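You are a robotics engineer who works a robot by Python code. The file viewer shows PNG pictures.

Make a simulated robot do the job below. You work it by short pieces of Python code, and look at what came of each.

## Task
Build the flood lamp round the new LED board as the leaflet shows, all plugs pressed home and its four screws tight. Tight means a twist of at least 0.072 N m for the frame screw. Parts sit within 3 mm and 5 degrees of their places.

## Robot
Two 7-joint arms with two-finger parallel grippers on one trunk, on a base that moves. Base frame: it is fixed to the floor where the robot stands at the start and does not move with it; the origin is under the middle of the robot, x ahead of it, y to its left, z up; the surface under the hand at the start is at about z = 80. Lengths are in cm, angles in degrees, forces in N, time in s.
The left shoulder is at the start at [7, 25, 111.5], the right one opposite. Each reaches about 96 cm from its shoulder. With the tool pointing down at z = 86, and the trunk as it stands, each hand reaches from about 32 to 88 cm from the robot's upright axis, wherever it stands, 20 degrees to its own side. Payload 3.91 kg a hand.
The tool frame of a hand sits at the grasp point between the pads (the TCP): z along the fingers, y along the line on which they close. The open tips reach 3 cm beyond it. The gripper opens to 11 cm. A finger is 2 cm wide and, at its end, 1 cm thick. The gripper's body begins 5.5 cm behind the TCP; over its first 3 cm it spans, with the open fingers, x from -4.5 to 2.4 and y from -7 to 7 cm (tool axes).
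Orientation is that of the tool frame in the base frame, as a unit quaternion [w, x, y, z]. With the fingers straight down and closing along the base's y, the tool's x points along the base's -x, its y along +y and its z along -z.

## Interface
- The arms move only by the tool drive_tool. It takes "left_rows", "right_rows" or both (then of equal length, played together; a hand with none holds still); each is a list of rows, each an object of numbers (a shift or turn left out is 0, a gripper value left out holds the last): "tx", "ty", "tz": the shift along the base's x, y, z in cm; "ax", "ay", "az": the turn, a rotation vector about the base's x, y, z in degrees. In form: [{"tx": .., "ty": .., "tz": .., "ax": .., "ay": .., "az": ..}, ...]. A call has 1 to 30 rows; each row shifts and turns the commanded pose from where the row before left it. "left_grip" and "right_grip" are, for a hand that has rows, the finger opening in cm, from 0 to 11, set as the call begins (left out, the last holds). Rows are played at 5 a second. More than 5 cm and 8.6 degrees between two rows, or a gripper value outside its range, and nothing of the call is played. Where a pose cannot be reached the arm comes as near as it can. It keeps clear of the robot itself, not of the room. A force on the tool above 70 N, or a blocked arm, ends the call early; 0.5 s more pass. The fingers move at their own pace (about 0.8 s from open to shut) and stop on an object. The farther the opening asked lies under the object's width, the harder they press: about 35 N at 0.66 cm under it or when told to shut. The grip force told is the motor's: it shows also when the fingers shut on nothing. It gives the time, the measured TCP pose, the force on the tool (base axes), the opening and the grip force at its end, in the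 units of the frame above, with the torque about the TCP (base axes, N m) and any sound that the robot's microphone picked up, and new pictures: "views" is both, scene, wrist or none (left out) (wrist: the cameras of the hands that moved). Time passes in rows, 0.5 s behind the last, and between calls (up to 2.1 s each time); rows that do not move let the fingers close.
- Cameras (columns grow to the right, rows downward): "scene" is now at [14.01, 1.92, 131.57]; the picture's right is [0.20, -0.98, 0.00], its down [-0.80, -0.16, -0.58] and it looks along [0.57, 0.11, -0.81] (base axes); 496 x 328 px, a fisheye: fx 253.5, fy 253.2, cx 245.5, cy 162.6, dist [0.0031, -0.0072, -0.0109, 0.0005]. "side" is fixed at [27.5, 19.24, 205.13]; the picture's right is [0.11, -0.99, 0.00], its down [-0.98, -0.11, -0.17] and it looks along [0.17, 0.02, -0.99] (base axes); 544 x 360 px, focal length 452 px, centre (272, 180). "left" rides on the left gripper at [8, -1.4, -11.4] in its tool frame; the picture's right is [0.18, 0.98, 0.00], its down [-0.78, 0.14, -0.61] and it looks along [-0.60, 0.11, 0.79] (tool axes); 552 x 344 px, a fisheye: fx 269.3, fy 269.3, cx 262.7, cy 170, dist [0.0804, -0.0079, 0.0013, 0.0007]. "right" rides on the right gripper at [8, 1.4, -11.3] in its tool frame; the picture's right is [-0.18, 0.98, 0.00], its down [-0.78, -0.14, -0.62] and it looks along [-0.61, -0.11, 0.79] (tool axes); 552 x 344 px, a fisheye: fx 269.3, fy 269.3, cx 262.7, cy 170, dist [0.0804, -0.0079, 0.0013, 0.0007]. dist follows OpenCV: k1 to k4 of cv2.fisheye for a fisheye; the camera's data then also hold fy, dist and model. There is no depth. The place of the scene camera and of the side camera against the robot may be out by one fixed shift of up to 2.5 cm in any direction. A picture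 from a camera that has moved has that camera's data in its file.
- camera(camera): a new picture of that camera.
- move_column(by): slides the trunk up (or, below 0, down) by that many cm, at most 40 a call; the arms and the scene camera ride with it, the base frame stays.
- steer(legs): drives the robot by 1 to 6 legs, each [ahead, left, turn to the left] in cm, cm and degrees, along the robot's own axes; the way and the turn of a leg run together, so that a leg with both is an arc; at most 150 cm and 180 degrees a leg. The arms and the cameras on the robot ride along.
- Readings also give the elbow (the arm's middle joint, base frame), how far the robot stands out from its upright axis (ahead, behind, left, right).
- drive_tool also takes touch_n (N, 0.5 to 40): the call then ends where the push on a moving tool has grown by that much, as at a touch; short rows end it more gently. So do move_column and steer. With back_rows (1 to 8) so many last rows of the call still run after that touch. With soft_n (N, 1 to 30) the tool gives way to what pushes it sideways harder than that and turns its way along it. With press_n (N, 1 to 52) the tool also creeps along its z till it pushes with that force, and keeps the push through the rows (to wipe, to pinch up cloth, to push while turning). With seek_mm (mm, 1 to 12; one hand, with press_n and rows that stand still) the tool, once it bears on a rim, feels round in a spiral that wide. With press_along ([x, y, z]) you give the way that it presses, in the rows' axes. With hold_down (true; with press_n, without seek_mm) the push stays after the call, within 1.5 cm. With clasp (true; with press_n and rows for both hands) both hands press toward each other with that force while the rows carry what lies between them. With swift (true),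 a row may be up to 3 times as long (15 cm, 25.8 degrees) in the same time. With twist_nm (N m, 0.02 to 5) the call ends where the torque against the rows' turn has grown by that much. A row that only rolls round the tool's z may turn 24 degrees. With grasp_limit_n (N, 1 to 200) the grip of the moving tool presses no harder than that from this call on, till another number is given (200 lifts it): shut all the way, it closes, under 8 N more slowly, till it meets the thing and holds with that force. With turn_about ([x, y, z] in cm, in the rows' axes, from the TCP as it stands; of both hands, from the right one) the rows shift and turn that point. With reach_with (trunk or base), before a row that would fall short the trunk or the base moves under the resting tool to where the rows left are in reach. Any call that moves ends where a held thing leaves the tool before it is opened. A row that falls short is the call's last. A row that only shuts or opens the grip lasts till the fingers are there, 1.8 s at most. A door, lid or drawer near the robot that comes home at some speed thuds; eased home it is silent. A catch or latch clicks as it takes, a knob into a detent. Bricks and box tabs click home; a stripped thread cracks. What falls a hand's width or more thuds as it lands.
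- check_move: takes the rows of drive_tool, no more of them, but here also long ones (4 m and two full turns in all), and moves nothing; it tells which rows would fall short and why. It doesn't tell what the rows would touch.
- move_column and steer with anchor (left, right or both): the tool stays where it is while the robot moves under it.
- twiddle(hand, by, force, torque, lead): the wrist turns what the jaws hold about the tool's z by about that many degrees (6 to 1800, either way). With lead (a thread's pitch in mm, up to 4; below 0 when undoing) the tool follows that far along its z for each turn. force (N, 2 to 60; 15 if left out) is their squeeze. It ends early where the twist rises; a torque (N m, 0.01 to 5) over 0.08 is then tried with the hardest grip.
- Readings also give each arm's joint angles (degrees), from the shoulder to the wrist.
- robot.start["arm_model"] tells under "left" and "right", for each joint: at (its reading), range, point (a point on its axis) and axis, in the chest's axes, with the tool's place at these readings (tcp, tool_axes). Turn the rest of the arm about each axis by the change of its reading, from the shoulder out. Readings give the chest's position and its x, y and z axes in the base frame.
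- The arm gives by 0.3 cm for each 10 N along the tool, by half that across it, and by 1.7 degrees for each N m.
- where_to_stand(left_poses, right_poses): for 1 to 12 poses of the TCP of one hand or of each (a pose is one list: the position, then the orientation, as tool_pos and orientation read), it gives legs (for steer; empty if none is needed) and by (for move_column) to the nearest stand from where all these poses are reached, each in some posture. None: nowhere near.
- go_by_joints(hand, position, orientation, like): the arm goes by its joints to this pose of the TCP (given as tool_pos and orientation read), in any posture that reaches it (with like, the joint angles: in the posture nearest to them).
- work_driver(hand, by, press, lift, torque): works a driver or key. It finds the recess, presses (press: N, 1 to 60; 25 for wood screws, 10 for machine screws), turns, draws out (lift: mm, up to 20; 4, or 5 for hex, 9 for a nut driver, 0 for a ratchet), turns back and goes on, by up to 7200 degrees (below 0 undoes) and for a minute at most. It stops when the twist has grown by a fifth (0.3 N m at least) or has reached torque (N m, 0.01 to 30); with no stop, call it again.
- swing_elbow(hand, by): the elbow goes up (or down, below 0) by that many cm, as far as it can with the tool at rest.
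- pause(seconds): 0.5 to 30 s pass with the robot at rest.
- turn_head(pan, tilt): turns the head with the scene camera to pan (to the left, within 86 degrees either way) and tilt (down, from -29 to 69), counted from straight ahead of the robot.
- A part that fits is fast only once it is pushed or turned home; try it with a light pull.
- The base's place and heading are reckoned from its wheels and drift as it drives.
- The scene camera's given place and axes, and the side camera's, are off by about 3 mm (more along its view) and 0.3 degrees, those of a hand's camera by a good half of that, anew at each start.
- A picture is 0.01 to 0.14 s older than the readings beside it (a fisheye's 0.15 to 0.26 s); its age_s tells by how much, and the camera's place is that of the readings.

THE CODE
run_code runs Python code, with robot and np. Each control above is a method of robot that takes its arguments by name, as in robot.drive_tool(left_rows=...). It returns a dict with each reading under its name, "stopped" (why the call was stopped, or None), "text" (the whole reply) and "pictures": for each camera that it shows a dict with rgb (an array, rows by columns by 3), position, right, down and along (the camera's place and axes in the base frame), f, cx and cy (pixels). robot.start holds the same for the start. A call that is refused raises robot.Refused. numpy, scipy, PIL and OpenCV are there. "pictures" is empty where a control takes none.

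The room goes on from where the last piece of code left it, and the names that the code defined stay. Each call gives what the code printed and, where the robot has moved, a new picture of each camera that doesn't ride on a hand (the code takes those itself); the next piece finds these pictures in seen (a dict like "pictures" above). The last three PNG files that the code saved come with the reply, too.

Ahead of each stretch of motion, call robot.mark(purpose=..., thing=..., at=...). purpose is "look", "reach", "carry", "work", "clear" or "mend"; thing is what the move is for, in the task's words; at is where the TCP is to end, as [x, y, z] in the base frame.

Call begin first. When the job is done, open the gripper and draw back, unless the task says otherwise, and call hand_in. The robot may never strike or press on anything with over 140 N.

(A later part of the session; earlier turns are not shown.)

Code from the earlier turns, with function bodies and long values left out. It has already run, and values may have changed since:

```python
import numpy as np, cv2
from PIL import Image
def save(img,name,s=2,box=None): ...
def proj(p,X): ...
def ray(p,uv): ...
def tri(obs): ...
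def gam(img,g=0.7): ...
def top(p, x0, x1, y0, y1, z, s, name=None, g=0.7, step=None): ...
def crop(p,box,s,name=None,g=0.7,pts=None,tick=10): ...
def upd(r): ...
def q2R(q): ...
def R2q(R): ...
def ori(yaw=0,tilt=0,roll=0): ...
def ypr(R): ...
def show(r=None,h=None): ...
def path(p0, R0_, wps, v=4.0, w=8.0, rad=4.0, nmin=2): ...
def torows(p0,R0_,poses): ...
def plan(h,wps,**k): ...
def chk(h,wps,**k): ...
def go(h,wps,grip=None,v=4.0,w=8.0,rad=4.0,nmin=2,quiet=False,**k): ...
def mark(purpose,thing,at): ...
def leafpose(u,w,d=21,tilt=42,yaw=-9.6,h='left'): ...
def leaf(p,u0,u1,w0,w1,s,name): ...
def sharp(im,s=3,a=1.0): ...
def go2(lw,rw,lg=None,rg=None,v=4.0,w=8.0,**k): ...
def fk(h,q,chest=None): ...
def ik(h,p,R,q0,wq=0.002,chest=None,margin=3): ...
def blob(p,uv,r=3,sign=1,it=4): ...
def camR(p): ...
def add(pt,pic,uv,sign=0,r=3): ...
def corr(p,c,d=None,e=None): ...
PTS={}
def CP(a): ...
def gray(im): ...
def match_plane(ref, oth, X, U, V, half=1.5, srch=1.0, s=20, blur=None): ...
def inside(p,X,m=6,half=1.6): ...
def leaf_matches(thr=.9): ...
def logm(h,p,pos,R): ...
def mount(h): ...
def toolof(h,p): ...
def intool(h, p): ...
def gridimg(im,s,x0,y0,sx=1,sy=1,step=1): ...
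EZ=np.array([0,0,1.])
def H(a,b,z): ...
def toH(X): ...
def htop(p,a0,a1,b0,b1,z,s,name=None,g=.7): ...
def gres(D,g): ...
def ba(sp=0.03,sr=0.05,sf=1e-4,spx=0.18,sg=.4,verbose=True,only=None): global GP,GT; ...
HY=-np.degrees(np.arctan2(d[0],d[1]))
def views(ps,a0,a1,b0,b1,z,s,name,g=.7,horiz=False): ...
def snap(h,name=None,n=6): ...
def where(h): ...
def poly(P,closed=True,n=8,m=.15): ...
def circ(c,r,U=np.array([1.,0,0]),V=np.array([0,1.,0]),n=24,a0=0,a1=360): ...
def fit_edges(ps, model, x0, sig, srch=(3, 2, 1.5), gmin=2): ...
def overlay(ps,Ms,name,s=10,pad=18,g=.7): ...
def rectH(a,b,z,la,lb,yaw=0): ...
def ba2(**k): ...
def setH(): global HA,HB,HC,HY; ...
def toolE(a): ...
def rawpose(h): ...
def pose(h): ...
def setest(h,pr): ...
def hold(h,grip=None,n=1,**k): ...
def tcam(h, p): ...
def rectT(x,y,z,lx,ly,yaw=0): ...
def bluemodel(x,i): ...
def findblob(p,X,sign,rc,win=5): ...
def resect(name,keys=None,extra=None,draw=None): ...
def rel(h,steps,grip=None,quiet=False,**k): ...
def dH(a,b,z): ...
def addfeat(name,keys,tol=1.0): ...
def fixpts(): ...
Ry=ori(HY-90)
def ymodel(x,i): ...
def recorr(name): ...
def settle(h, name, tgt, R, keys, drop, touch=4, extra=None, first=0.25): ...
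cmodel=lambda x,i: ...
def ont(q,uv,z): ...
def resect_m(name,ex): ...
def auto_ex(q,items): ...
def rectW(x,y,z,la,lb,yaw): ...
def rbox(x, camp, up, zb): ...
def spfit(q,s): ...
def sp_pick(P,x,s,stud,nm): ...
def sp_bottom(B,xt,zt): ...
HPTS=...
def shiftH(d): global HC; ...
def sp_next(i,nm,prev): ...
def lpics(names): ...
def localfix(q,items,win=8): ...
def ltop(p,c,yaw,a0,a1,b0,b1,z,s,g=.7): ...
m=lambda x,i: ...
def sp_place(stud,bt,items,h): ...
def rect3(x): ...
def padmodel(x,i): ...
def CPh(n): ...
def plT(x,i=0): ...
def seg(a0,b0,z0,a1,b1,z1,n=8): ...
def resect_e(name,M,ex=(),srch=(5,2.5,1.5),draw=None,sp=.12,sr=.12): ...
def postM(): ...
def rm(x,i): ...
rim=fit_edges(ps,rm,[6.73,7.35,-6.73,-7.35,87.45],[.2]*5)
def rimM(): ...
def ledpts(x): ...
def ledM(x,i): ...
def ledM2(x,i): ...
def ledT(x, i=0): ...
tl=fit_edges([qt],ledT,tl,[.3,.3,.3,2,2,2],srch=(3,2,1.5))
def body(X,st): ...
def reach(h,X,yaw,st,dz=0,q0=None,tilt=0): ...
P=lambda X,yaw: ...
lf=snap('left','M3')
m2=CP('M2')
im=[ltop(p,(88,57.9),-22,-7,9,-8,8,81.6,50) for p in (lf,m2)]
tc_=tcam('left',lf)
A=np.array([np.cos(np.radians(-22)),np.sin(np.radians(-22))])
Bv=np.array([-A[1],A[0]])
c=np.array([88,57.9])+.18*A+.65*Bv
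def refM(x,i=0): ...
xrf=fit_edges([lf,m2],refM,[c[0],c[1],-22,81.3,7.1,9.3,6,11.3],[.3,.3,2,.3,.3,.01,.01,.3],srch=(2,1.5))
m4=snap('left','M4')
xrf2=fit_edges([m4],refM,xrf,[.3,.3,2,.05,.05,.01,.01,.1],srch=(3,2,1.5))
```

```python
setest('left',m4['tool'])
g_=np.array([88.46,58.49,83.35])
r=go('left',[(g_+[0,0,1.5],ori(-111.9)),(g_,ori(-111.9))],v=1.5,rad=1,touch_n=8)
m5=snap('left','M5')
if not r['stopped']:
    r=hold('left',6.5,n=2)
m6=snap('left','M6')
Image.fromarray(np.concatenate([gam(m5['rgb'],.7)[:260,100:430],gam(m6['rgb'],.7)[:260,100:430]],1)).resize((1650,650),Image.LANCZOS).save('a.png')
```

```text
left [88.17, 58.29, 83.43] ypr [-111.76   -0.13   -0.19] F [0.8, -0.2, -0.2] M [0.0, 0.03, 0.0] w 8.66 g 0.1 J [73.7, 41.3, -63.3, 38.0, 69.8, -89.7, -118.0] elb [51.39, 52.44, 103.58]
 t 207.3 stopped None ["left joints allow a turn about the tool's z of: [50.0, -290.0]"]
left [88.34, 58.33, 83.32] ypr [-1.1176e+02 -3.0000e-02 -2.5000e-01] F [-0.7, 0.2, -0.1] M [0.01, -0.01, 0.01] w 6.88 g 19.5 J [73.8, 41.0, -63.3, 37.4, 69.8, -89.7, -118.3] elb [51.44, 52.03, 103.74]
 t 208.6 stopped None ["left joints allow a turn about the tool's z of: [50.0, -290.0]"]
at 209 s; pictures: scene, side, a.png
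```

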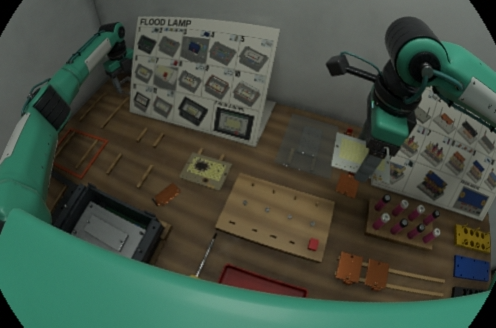

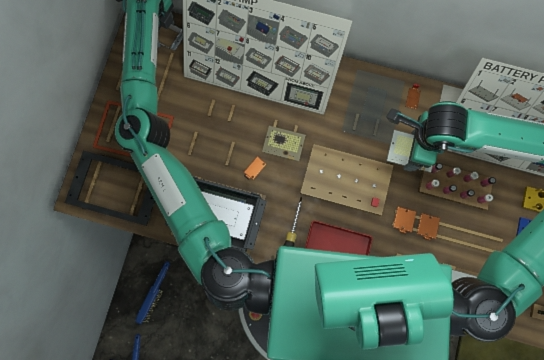

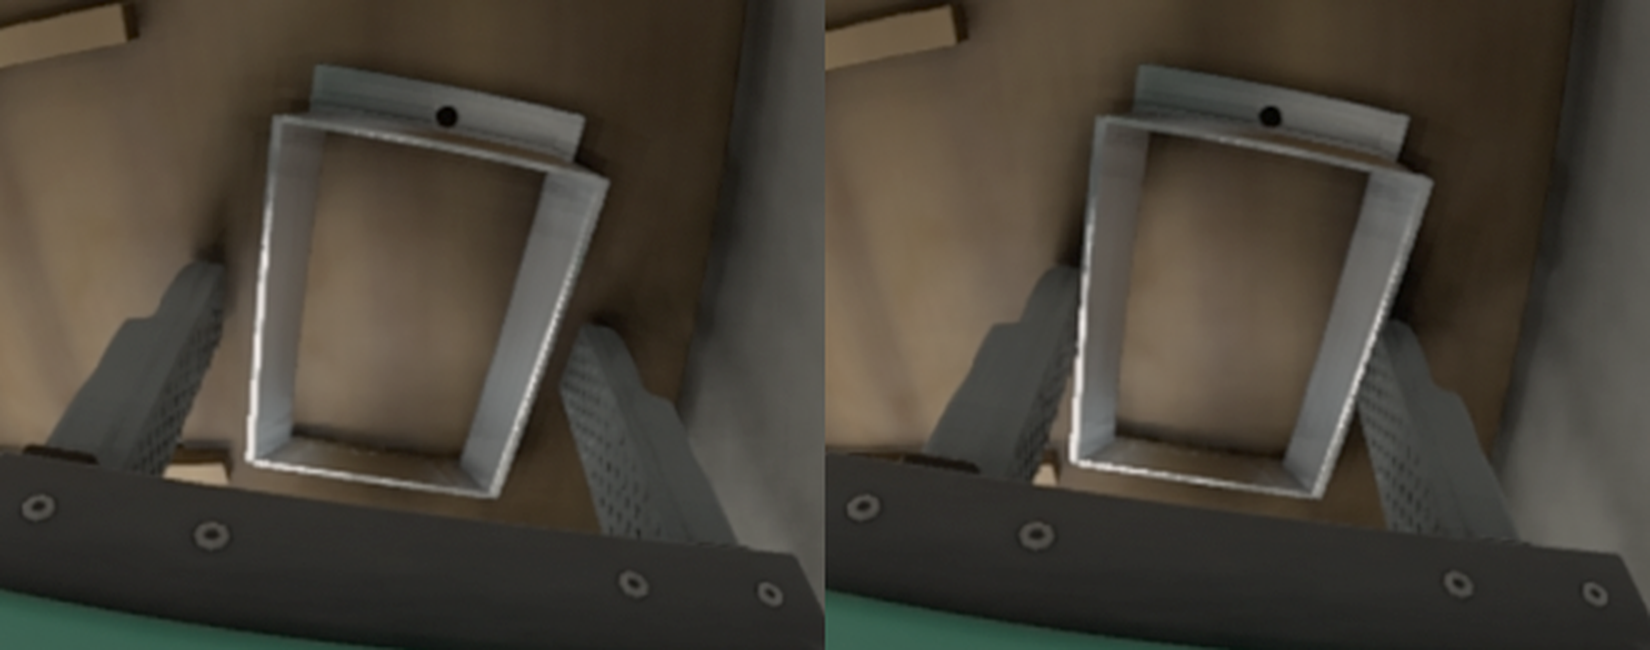

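```python
cur=(14.3,2.0,0.1)
def tocur(X,st):
    Xb=body(X,st); c,s=np.cos(np.radians(cur[2])),np.sin(np.radians(cur[2]))
    return np.array([cur[0]+c*Xb[0]-s*Xb[1],cur[1]+s*Xb[0]+c*Xb[1],Xb[2]])
def fromb(Xb,st):
    c,s=np.cos(np.radians(st[2])),np.sin(np.radians(st[2])); return np.array([st[0]+c*Xb[0]-s*Xb[1],st[1]+s*Xb[0]+c*Xb[1],Xb[2]])
def tst(h,wps,st):
    p,R=pose(h); W=[(tocur(X,st),ori(y-st[2]+cur[2])) for X,y in wps]
    rows=torows(p,R,W); r=robot.check_move(**{h+'_rows':rows}); return r['text']
for st in [(0,0,15),(0,4,24),(0,8,20),(3,5,22),(0,12,15)]:
    print(st)
    print(' R',tst('right',[(H(0,0,95),-99),(H(0,0,88.4),-99),(H(-5,-3,89),-99),((45,-7,84.5),-99),((74,-5,95),-99),((74,-5,84),-9),(H(0,0,95),-99),(H(-5.2,10.9,92),-99),(H(5.2,10.9,92),-99),(H(-5.2,10.9,106),-99)],st))
    print(' L',tst('left',[((70,58,97),-112),(H(0,0,95),-99),(H(0,0,89),-99),((50.4,63.1,92),-99),((50.4,63.1,83),-99),(H(-7,0,90.5),-99),((48.5,64,84),-99),((35.5,66,84),-99)],st))
    for X in [(50.4,63.1,83),(35.5,66,84),H(0,0,89),H(-7,0,90.5)]:
        q,e=ik('left',tocur(X,st),ori(-99-st[2]),[78.9,60.6,-61.4,71.8,78.5,-106,-103.7]); el=fk('left',q)[2][3]
        print('   ',q.round(0),round(e,2),fromb(body(el,cur),st).round(0))
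```

```text
(0, 0, 15)
 R right hand would fall short: row 8, 9, 10 (row 8: joint 2 at its end (1 is at the shoulder); short by 6.5 cm and 0.0 degrees; no clear posture reaches the last pose from here; it does with the base 7.1 cm ahead and 7.1 to the left; it does with the tool turned by [28.0, 11.0, 0.0] degrees about the base axes; with reach_with the robot looks for a place from which the rows are in reach)
 L every row is in reach
    [ 65.  56. -65.  77.  76. -90. -97.] 0.0 [ 13.  63. 102.]
    [ 62.  79. -70.  97.  84. -83. -96.] 0.0 [ -1.  66. 108.]
    [  64.   56.  -66.  128.   80. -100.  -46.] 0.0 [ 13.  63. 102.]
    [ 65.  66. -66. 138.  84. -98. -44.] 0.0 [  7.  65. 105.]
(0, 4, 24)
 R every row is in reach
 L left hand would fall short: row 1 (row 1: the arm is stretched; short by 5.0 cm and 3.0 degrees; another posture of the arm reaches the last pose; with reach_with the robot looks for a place from which the rows are in reach)
    [ 69.  41. -67.  73.  72. -93. -94.] 0.0 [ 13.  64. 101.]
    [ 63.  63. -66.  97.  78. -90. -92.] 0.0 [ -1.  69. 103.]
    [  66.   38.  -68.  122.   77. -105.  -44.] 0.0 [15. 63. 99.]
    [  66.   46.  -68.  133.   81. -105.  -40.] 0.0 [ 10.  66. 100.]
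(0, 8, 20)
 R every row is in reach
 L every row is in reach
    [ 66.  46. -66.  82.  73. -93. -87.] 0.0 [ 14.  69. 100.]
    [ 61.  69. -67. 105.  79. -88. -85.] 0.0 [ -1.  73. 104.]
    [  65.   37.  -68.  125.   77. -106.  -37.] 0.0 [19. 66. 98.]
    [  66.   44.  -68.  137.   81. -105.  -31.] 0.0 [ 15.  68. 100.]
(3, 5, 22)
 R every row is in reach
 L every row is in reach
    [ 66.  48. -66.  83.  74. -93. -90.] 0.0 [ 14.  67. 101.]
    [ 61.  71. -68. 104.  80. -87. -89.] 0.0 [ -1.  70. 105.]
    [  65.   42.  -68.  129.   78. -105.  -39.] 0.0 [17. 65. 99.]
    [  66.   50.  -68.  140.   82. -104.  -35.] 0.0 [ 12.  68. 101.]
(0, 12, 15)
 R every row is in reach
 L every row is in reach
    [ 63.  53. -66.  91.  74. -93. -79.] 0.0 [ 15.  74. 101.]
    [ 61.  76. -70. 113.  80. -85. -77.] 0.0 [  1.  78. 106.]
    [  64.   37.  -68.  129.   77. -107.  -28.] 0.0 [23. 68. 98.]
    [  65.   43.  -68.  141.   82. -106.  -21.] 0.0 [21. 70. 99.]
at 209 s; pictures: scene, side
```

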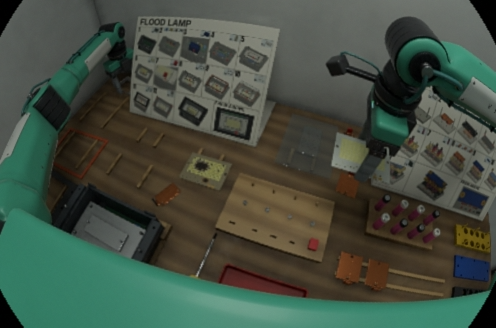

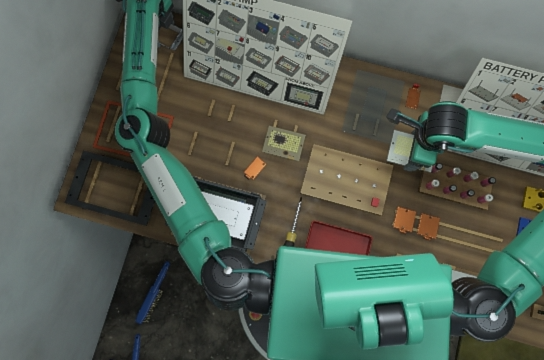

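```python
mark('carry','reflector',(68,40,99))
r=go('left',[((88,58.4,89),None),((77,56,97),ori(-115)),((68,40,99),ori(-121))],v=4,rad=5)
m7=snap('left','M7')
save(gam(m7['rgb'],.7),'a.png',2)
print(r['robot x, y, heading'],r['chest position'])
```

```text
left [68.06, 39.82, 99.08] ypr [-1.2092e+02 -1.0000e-01  6.0000e-02] F [-0.7, -0.1, 0.5] M [-0.01, -0.02, 0.0] w 6.88 g 18.4 J [72.0, 62.8, -57.3, 108.1, 86.9, -108.2, -78.8] elb [40.22, 61.81, 106.79]
 t 212.0 stopped None ["left joints allow a turn about the tool's z of: [90.0, -250.0]"]
[14.45, 1.35, 0.3] [14.73, 2.21, 111.95]
at 212 s; pictures: scene, side, a.png
```

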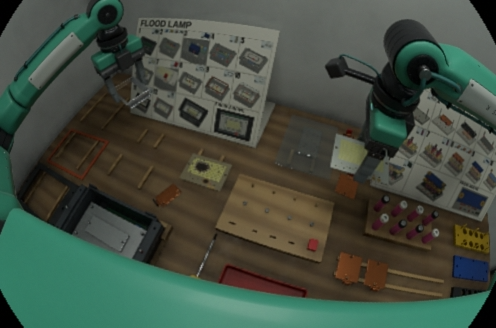

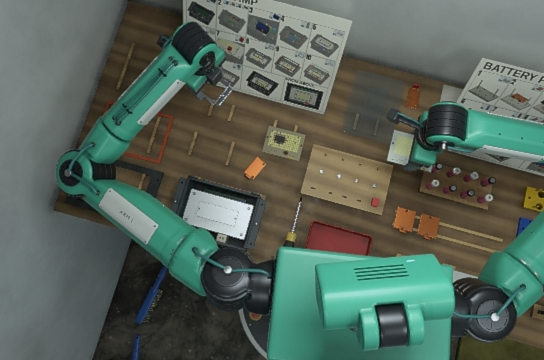

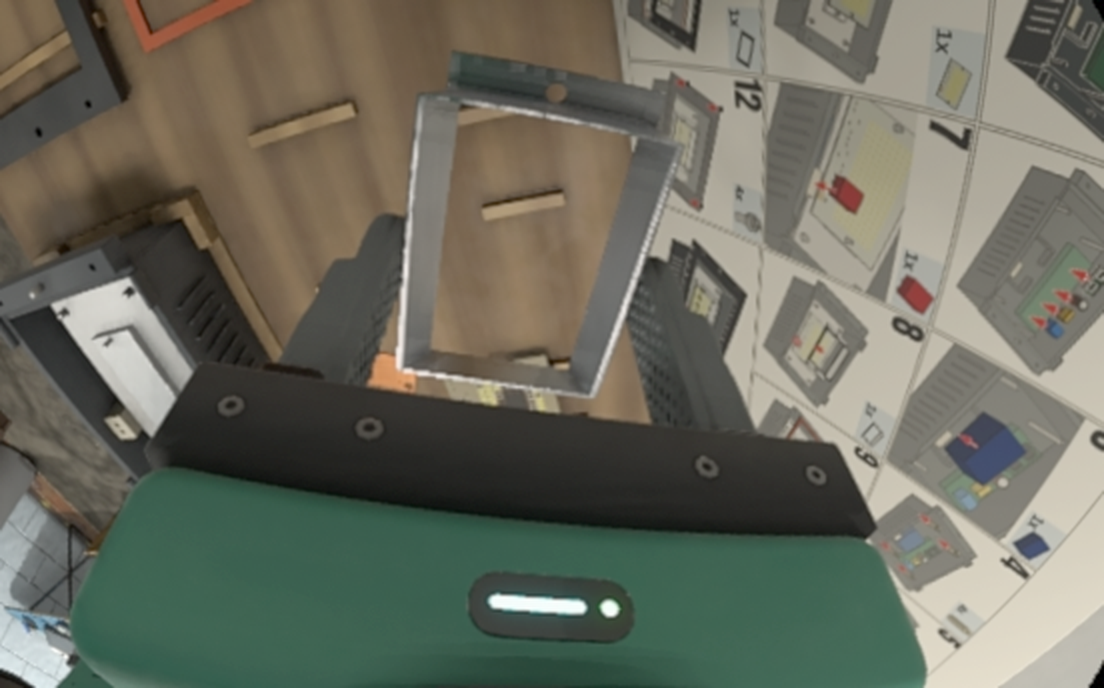

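```python
im=crop(m7,(370,35,480,160),8,g=.9); Image.fromarray(np.rot90(im,1)).save('a.png')
im=crop(m7,(370,120,470,215),9,g=.9); Image.fromarray(np.rot90(im,1)).save('b.png')
mark('carry','LED board and reflector to the housing',(35.6,59.9,99))
r=upd(robot.steer(legs=[[-12.7,4.6,23]])); show(r); print(r['robot x, y, heading'],r['chest position'],r['chest axes'])
lf=snap('left','M8'); rt_=snap('right','E7'); sd=snap('side','S6'); sc=snap('scene','C6')
Image.fromarray(np.concatenate([gam(lf['rgb'],.7),gam(rt_['rgb'],.7)],0)).resize((1104,1376),Image.LANCZOS).save('c.png')
```

```text
left [35.77, 59.53, 99.04] ypr [-9.819e+01 -2.000e-02  3.200e-01] F [0.2, 0.7, 0.0] M [-0.07, 0.01, 0.0] w 6.88 g 19.3 J [71.8, 63.0, -57.1, 108.2, 86.9, -107.8, -79.0] elb [1.58, 69.03, 106.86]
right [44.77, 7.35, 100.85] ypr [-7.603e+01 -7.000e-02  9.000e-02] F [0.2, 0.2, 0.7] M [-0.02, 0.01, 0.0] w 7.77 g 34.3 J [97.3, 42.5, -83.4, 128.7, -78.8, 95.5, 6.0] elb [55.21, -28.31, 116.3]
 t 214.2 stopped None []
[0.65, 3.81, 22.9] [1.18, 4.03, 111.88] [[0.921, 0.3894, -0.0038], [-0.3894, 0.9211, -0.0005], [0.0033, 0.002, 1.0]]
at 214 s; pictures: scene, side, a.png, b.png, c.png
```

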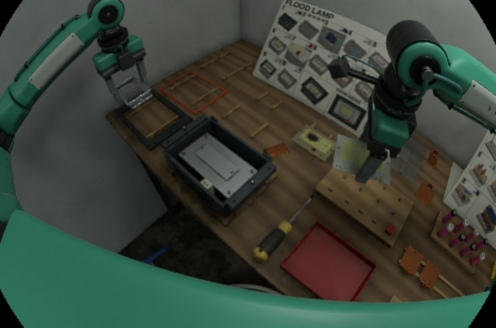

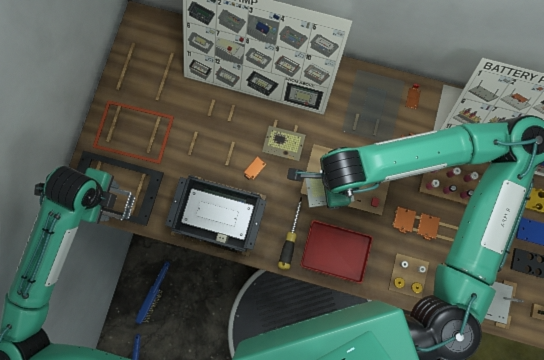

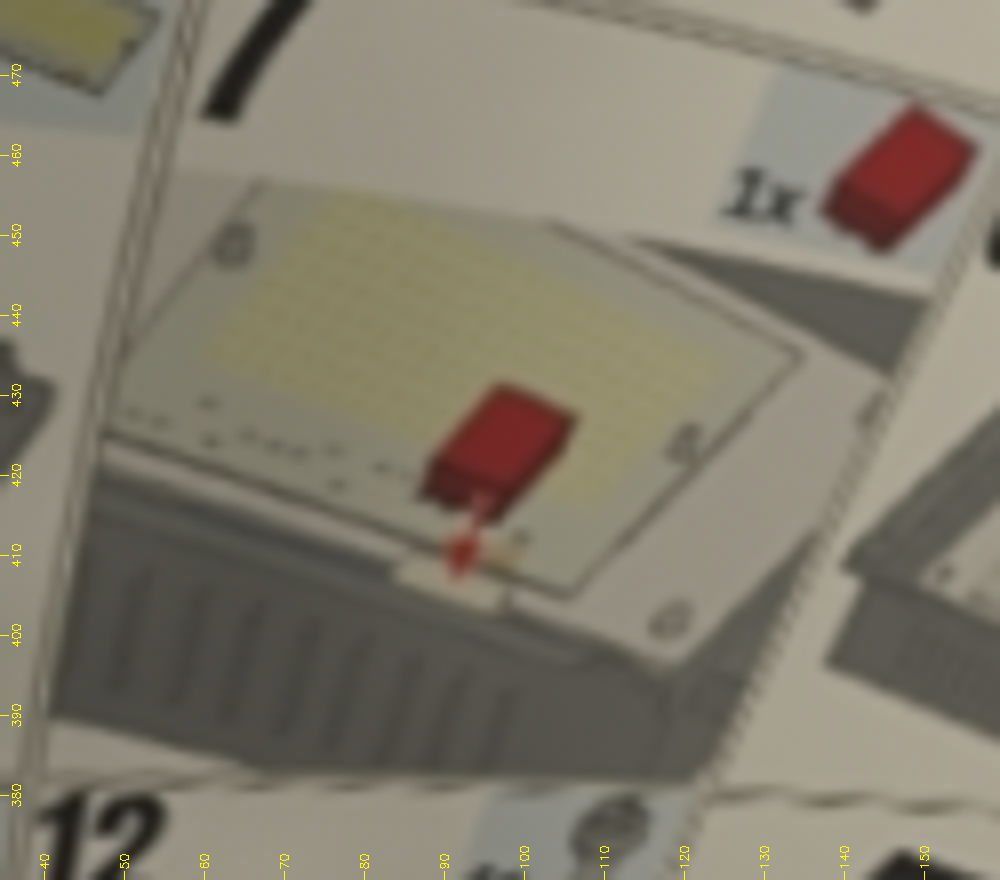

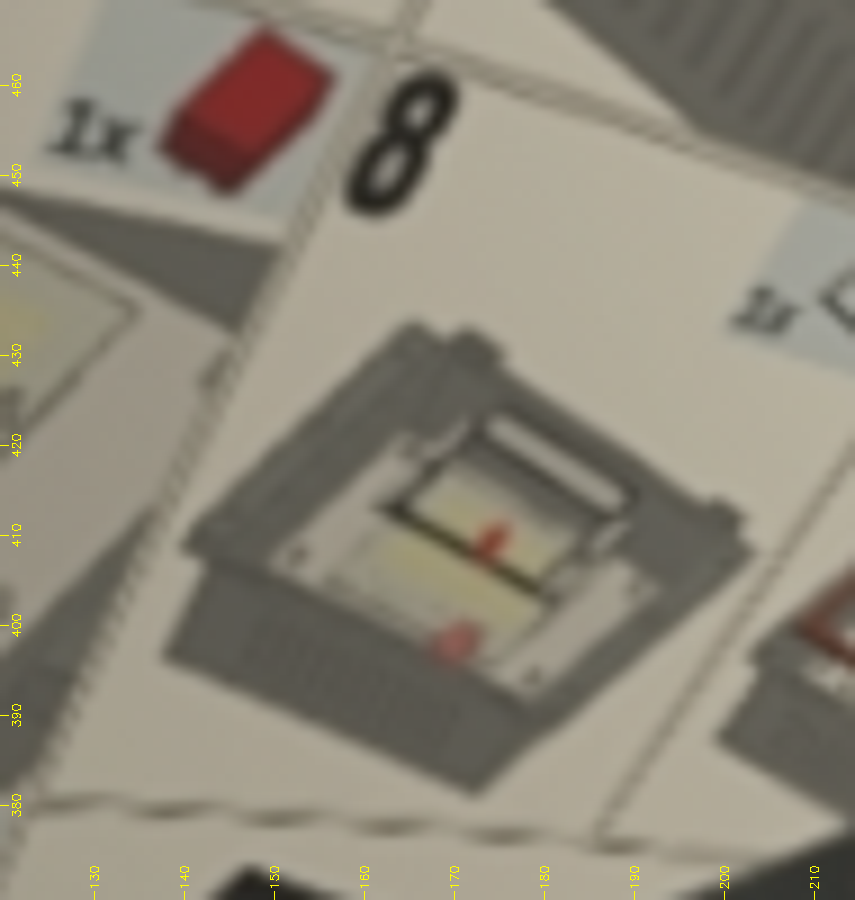

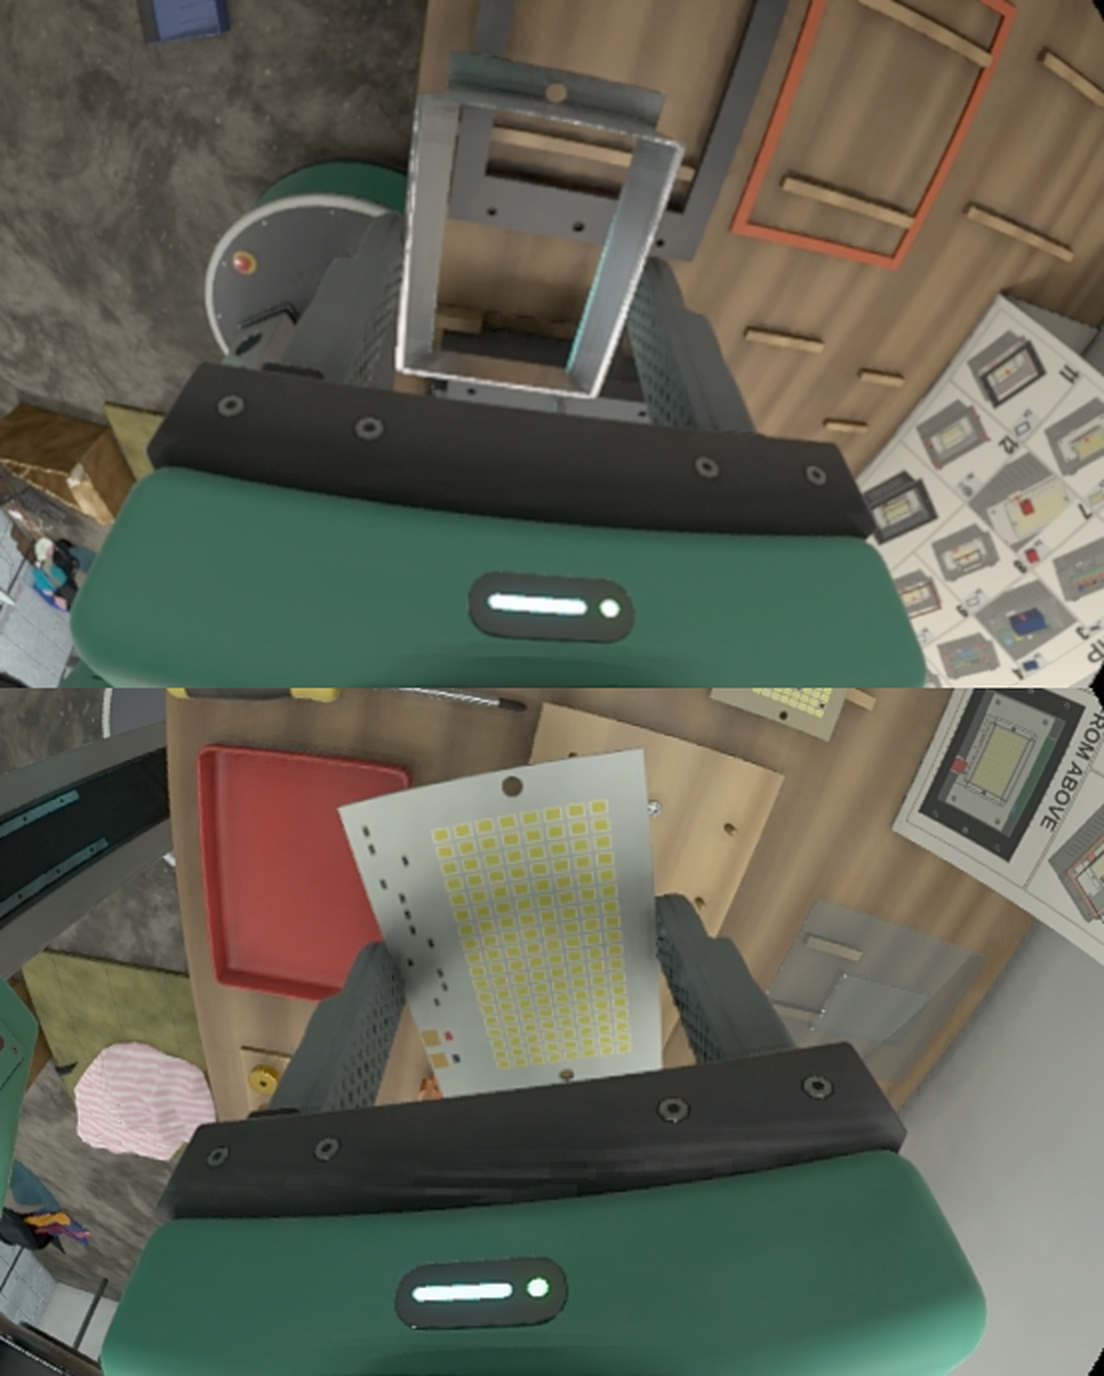

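```python
PTS['ppL']=H(0,4.95,86.66); PTS['ppR']=H(0,-4.95,86.66)
for k in('ppL','ppR'):
    if k not in HPTS: HPTS.append(k)
keys=['holeLN','holeLF','holeRF','holeRN','pinL','pinR','studLN','studLF','studRN','studRF','red1','red2','ppL','ppR']
X=np.array([PTS[k] for k in keys])
overlay([sc],[X],'a.png',s=10,pad=12,g=.6)
overlay([sd],[X],'b.png',s=11,pad=12,g=.6)
overlay([lf],[X[[0,1,4]]],'c.png',s=8,pad=15,g=.6)
tl2=fit_edges([tcam('right',rt_)],ledT,tl,[.3,.3,.3,2,2,2]); print(tl)
```

```text
fit [-0.07   0.534  2.367 -0.114 -0.807  0.025] n 40 / 41 rms 0.24
[-0.06365309  0.539188    2.36303093 -0.09634451 -0.62759636 -0.03732425]
at 214 s; pictures: a.png, b.png, c.png
```

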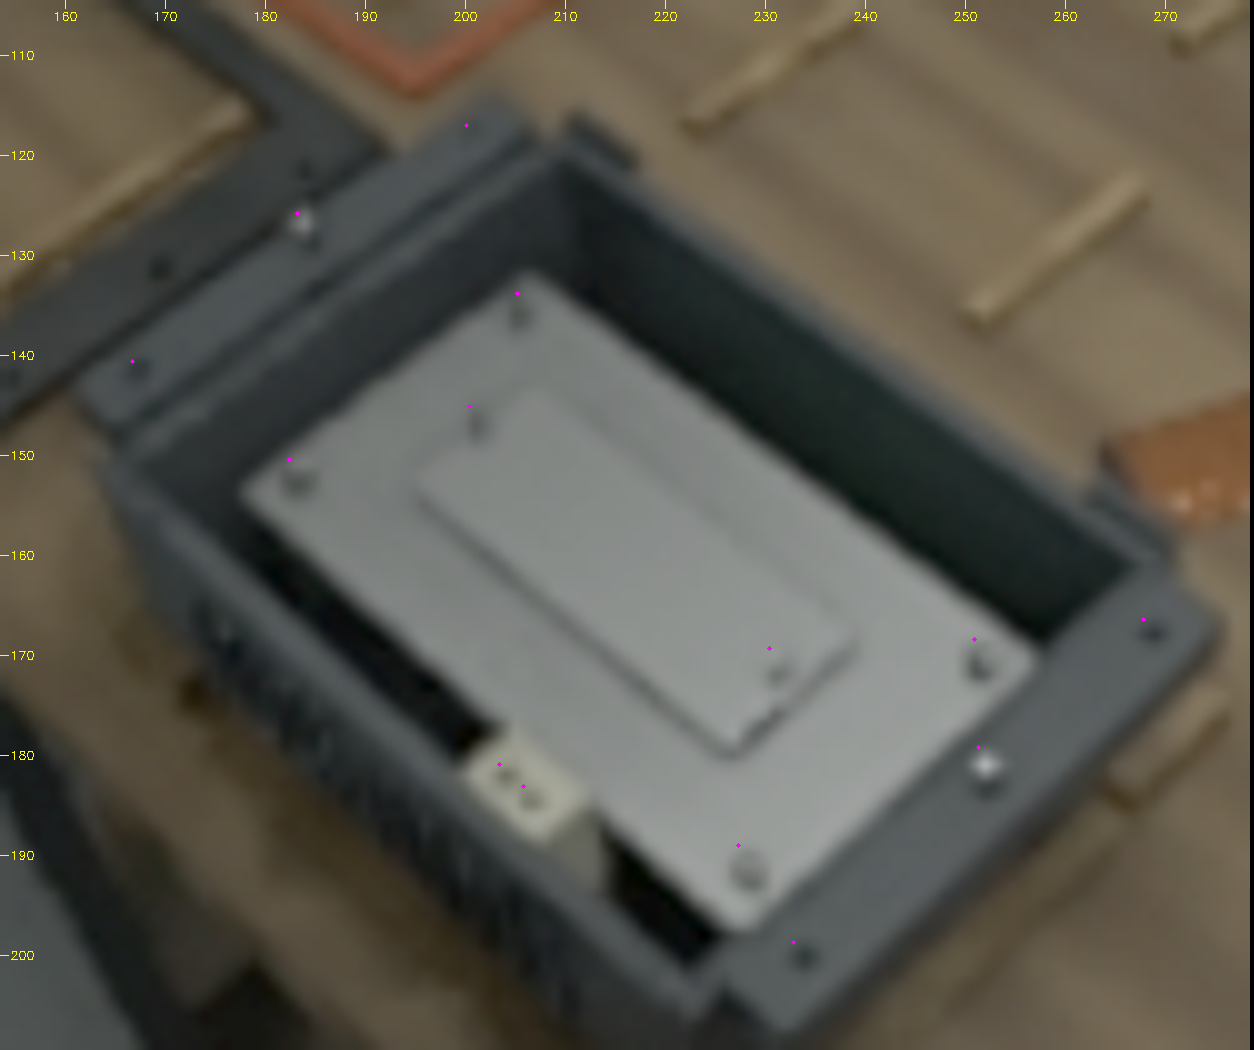

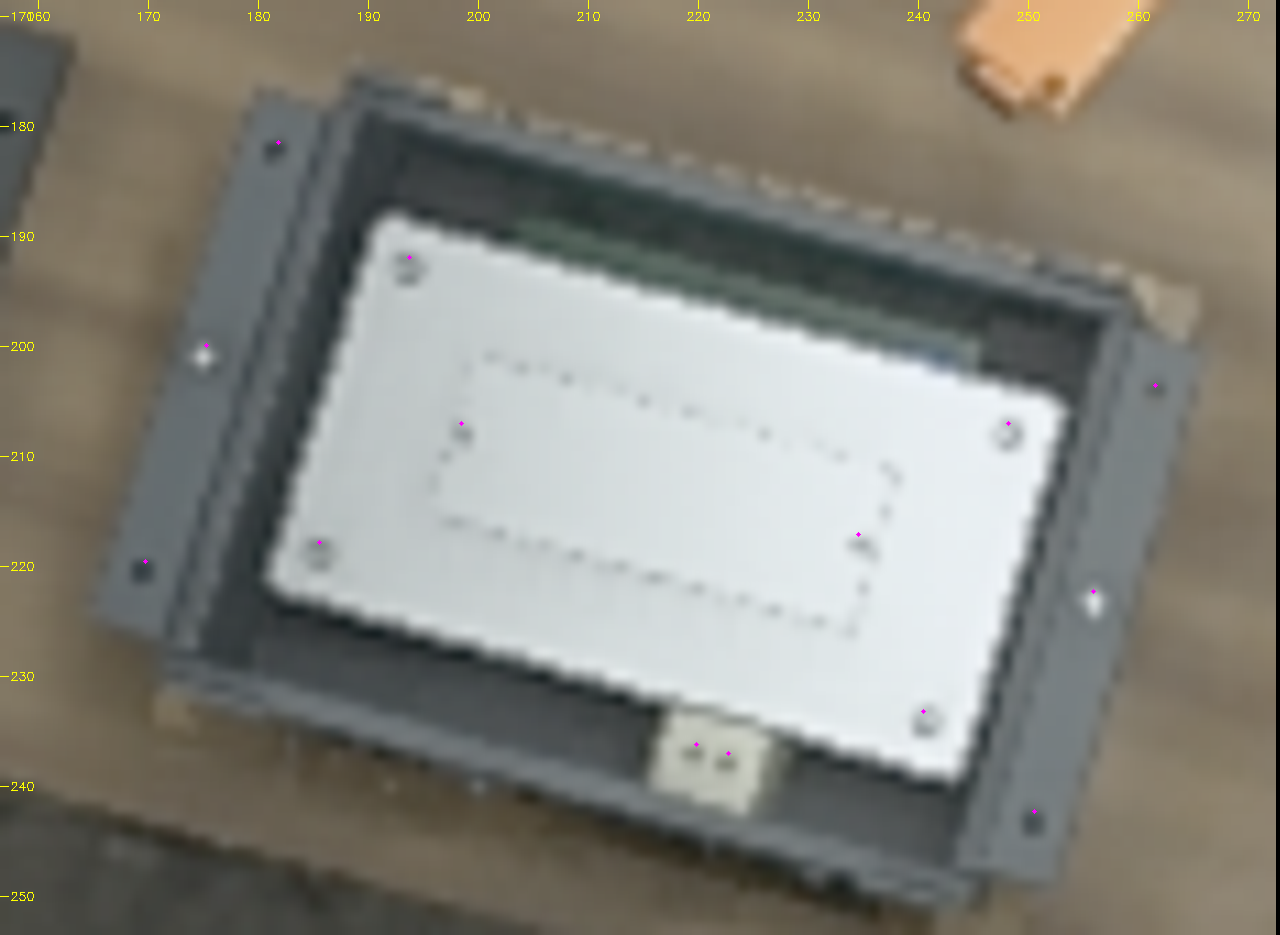

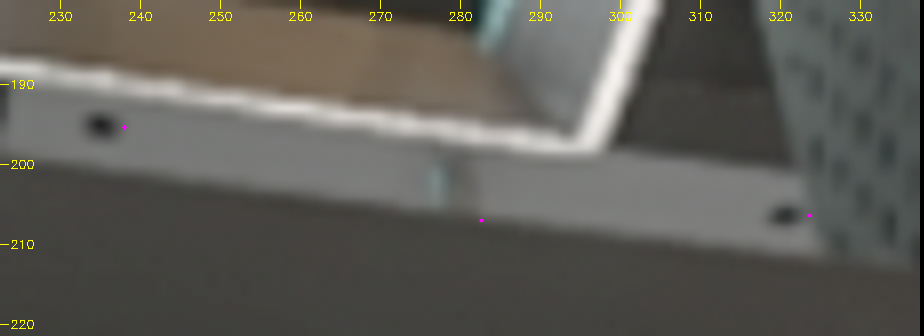

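```python
shiftH([-.2,.0,0])
tg=H(-.539,.064,88.38)
mark('carry','new LED board',tg)
r=go('right',[(H(-.3,-6,97.5),ori(-94)),(H(-.539,.064,94),Ry),(H(-.539,.064,90.0),Ry)],v=3.6,rad=4)
q=snap('right','E8')
X=np.array([PTS[k] for k in keys])
crop(q,(110,0,430,230),4,'a.png',g=.7,pts=proj(q,X)); where('right')
```

```text
right [36.01, 34.94, 90.09] ypr [-9.892e+01  6.000e-02  2.500e-01] F [0.9, 0.1, -0.2] M [0.03, -0.03, -0.02] w 7.77 g 34.2 J [90.0, -1.5, -94.4, 96.0, -90.8, 85.8, 39.3] elb [52.59, 2.11, 111.97]
 t 216.9 stopped None ["right joints allow a turn about the tool's z of: [130.0, -210.0]"]
right true [36.05 35.03 90.07] H [-6.500e-01  4.000e-02  9.007e+01] ypr [-9.884e+01  6.000e-02  2.000e-01]
at 217 s; pictures: scene, side, a.png
```

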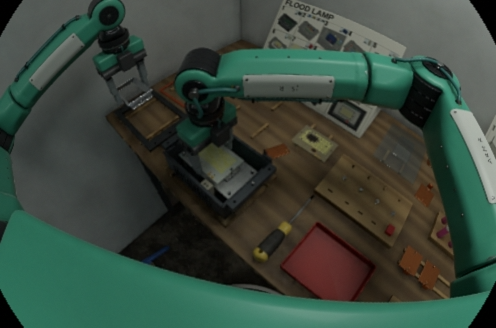

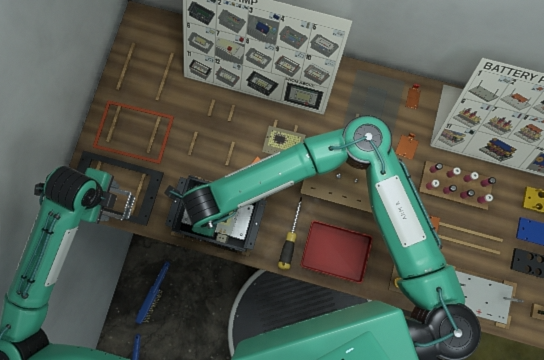

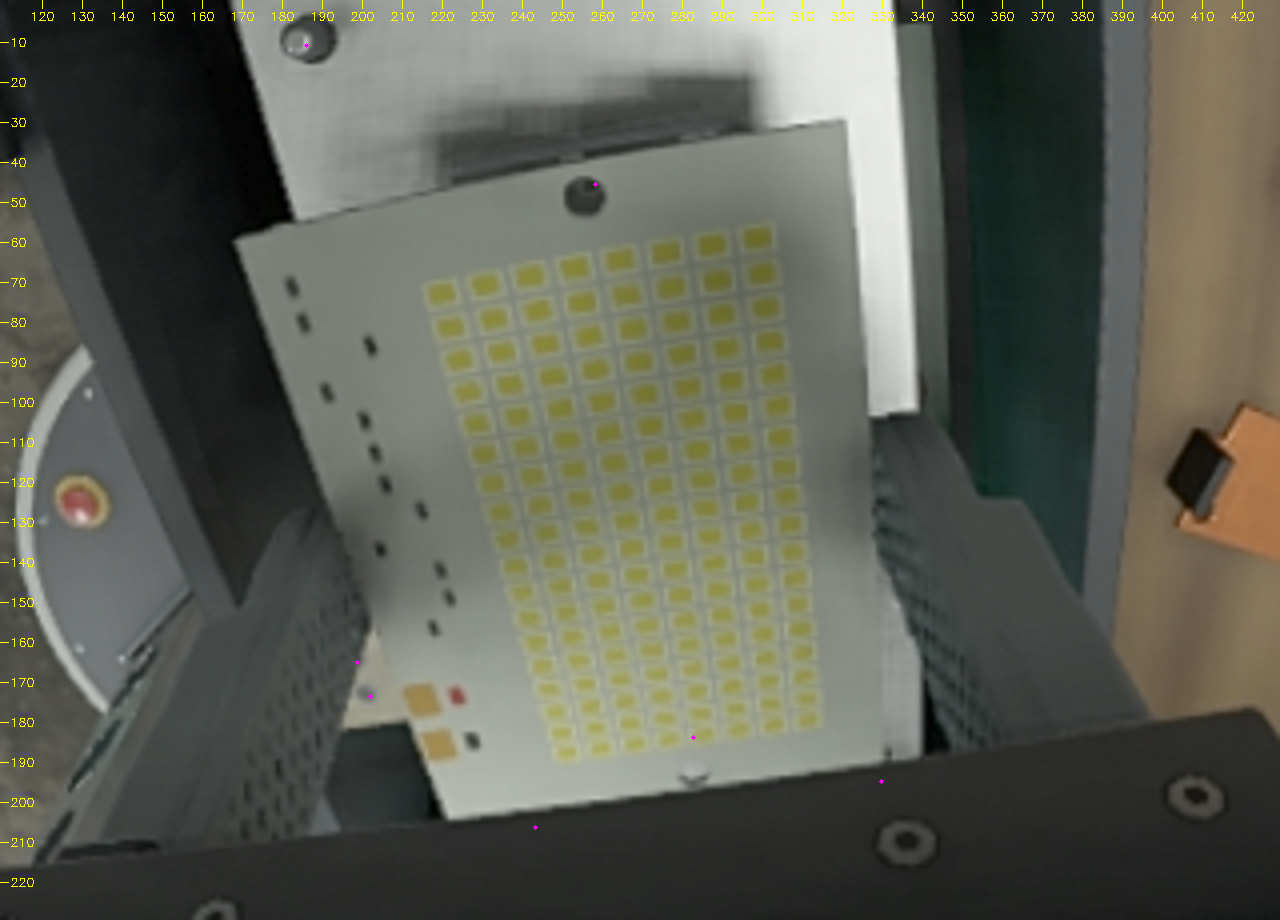

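```python
a=crop(q,(240,28,275,63),16,g=.5); b=crop(q,(170,0,205,35),16,g=.8); c_=crop(q,(265,172,300,207),16,g=1.2)
Image.fromarray(np.concatenate([a,b,c_],1)).save('a.png')
def rimM2(): return np.concatenate([seg(rim[0],0,rim[4],rim[0],6,rim[4]),seg(rim[1],0,rim[4],rim[1],6,rim[4]),seg(rim[2],0,rim[4],rim[2],6,rim[4]),seg(rim[3],0,rim[4],rim[3],6,rim[4])])
ex=[('studLN',PTS['studLN'],np.array([184.6,9.3])),('red2',PTS['red2'],findblob(q,PTS['red2'],-1,.15))]
q=resect_e('E8',rimM2(),ex,srch=(3,2,1.5),sp=.2,sr=.15)
print([ (k,(proj(q,X)-u).round(1)) for k,X,u in ex])
def plateM(x,i=0):
    R_=rectH(x[0],x[1],85.08,9.2,17.2,x[2]); c=H(x[0],x[1],85.08); ang=np.radians(HY+x[2]); A=np.array([np.cos(ang),np.sin(ang),0]); Bv=np.array([-A[1],A[0],0])
    P_=lambda a,b,z=0:c+a*A+b*Bv+z*EZ
    return np.concatenate([poly([P_(4.6,1.8),P_(4.6,7)],False,n=12),poly([P_(-4.6,5.2),P_(-4.6,7.8)],False,n=6),poly([P_(4.6,-4.5),P_(4.6,-7)],False,n=4),circ(P_(-3.6,7.56),x[3],n=14)])
xp_=fit_edges([q],plateM,[0,0,0,.42],[.3,.3,2,.1],srch=(2.5,1.5))
overlay([q],[plateM(xp_)],'b.png',s=5,pad=10)
```

```text
resect E8 32 / 32 rms 0.29 [ 0.05 -0.12 -0.04  0.02 -0.03 -0.1 ]
right true [36.13 35.01 90.01] H [-5.700e-01  2.000e-02  9.001e+01] ypr [-9.887e+01  3.000e-02  1.800e-01]
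[('studLN', array([-0.4,  0.3])), ('red2', array([-0.7, -0.1]))]
fit [ 0.01  -0.052  0.03   0.379] n 36 / 36 rms 0.39
at 217 s; pictures: a.png, b.png
```

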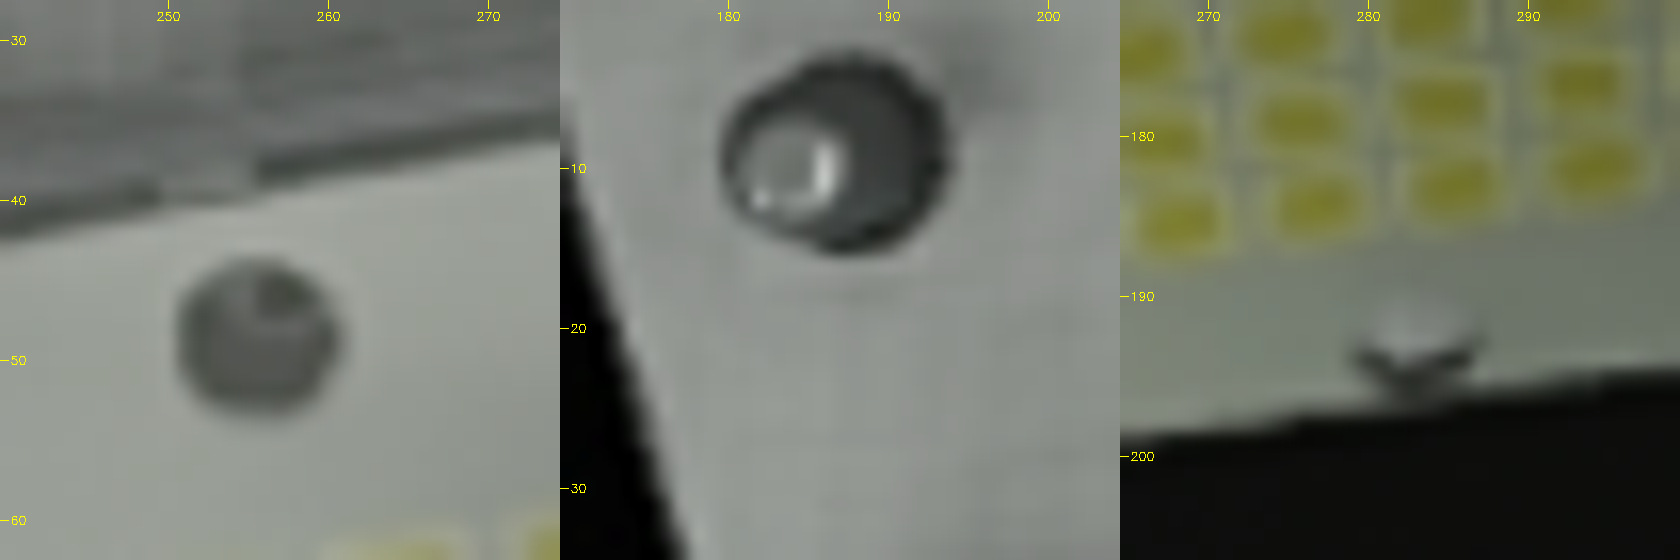

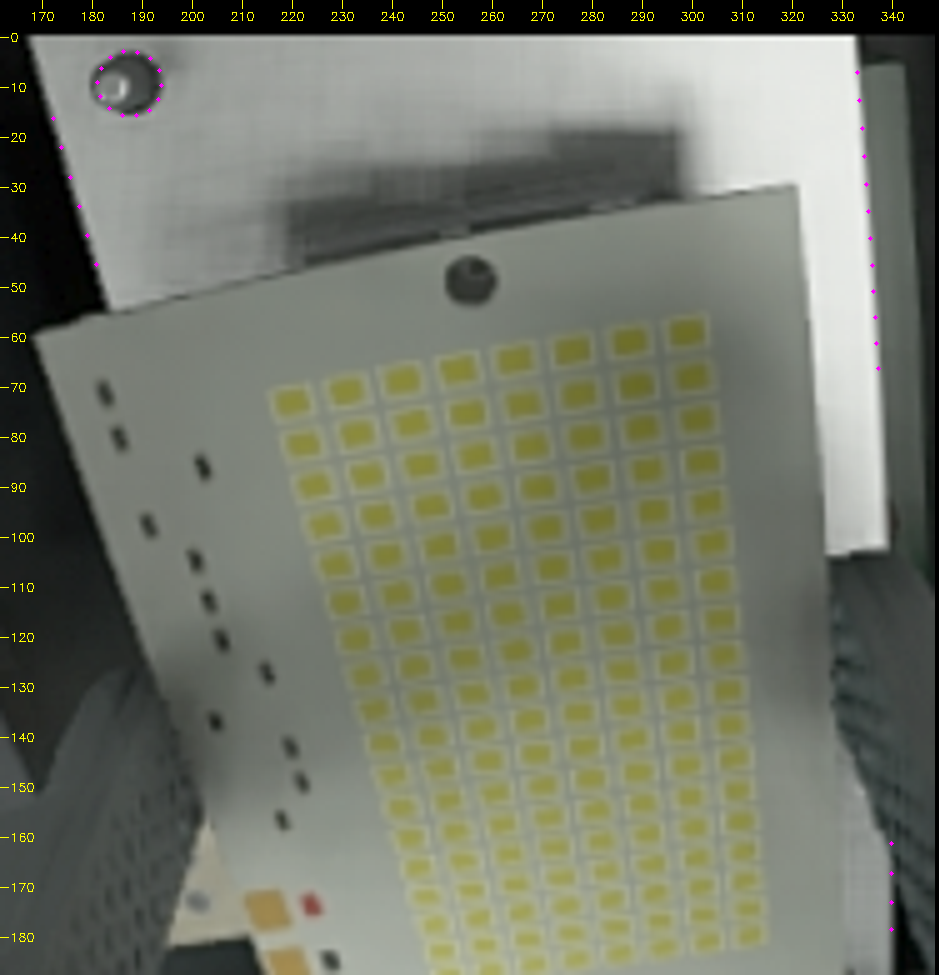

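```python
mark('carry','new LED board',H(-.53,.02,88.38))
d=dH(.035,-.01,0)
r=rel('right',[tuple(d+[0,0,-.35])+(0,0,-.15)]+[(0,0,-.25)]*6,touch_n=4)
q=snap('right','E9'); where('right')
a=crop(q,(240,28,275,63),16,g=.5); c_=crop(q,(265,172,300,207),16,g=1.0)
Image.fromarray(np.concatenate([a,c_],1)).save('a.png'); crop(q,(110,0,430,230),4,'b.png',g=.7)
```

```text
right [36.05, 35.04, 88.32] ypr [-99.24   0.15   0.17] F [0.0, 0.7, 0.1] M [-0.03, 0.03, -0.02] w 7.77 g 34.5 J [88.8, -1.6, -95.6, 95.5, -92.0, 84.8, 39.5] elb [52.88, 1.67, 111.35]
 t 219.1 stopped stopped in row 7 (right hand): the force on the tool changed by as much as was asked; the commanded pose now lies on the row's line, as far along as the tool got ["right joints allow a turn about the tool's z of: [130.0, -210.0]", "stopped in row 7 (right hand): the force on the tool changed by as much as was asked; the commanded pose now lies on the row's line, as far along as the tool got"]
right true [36.12 35.   88.34] H [-5.700e-01  2.000e-02  8.834e+01] ypr [-99.23   0.18   0.14]
at 219 s; pictures: scene, side, a.png, b.png
```

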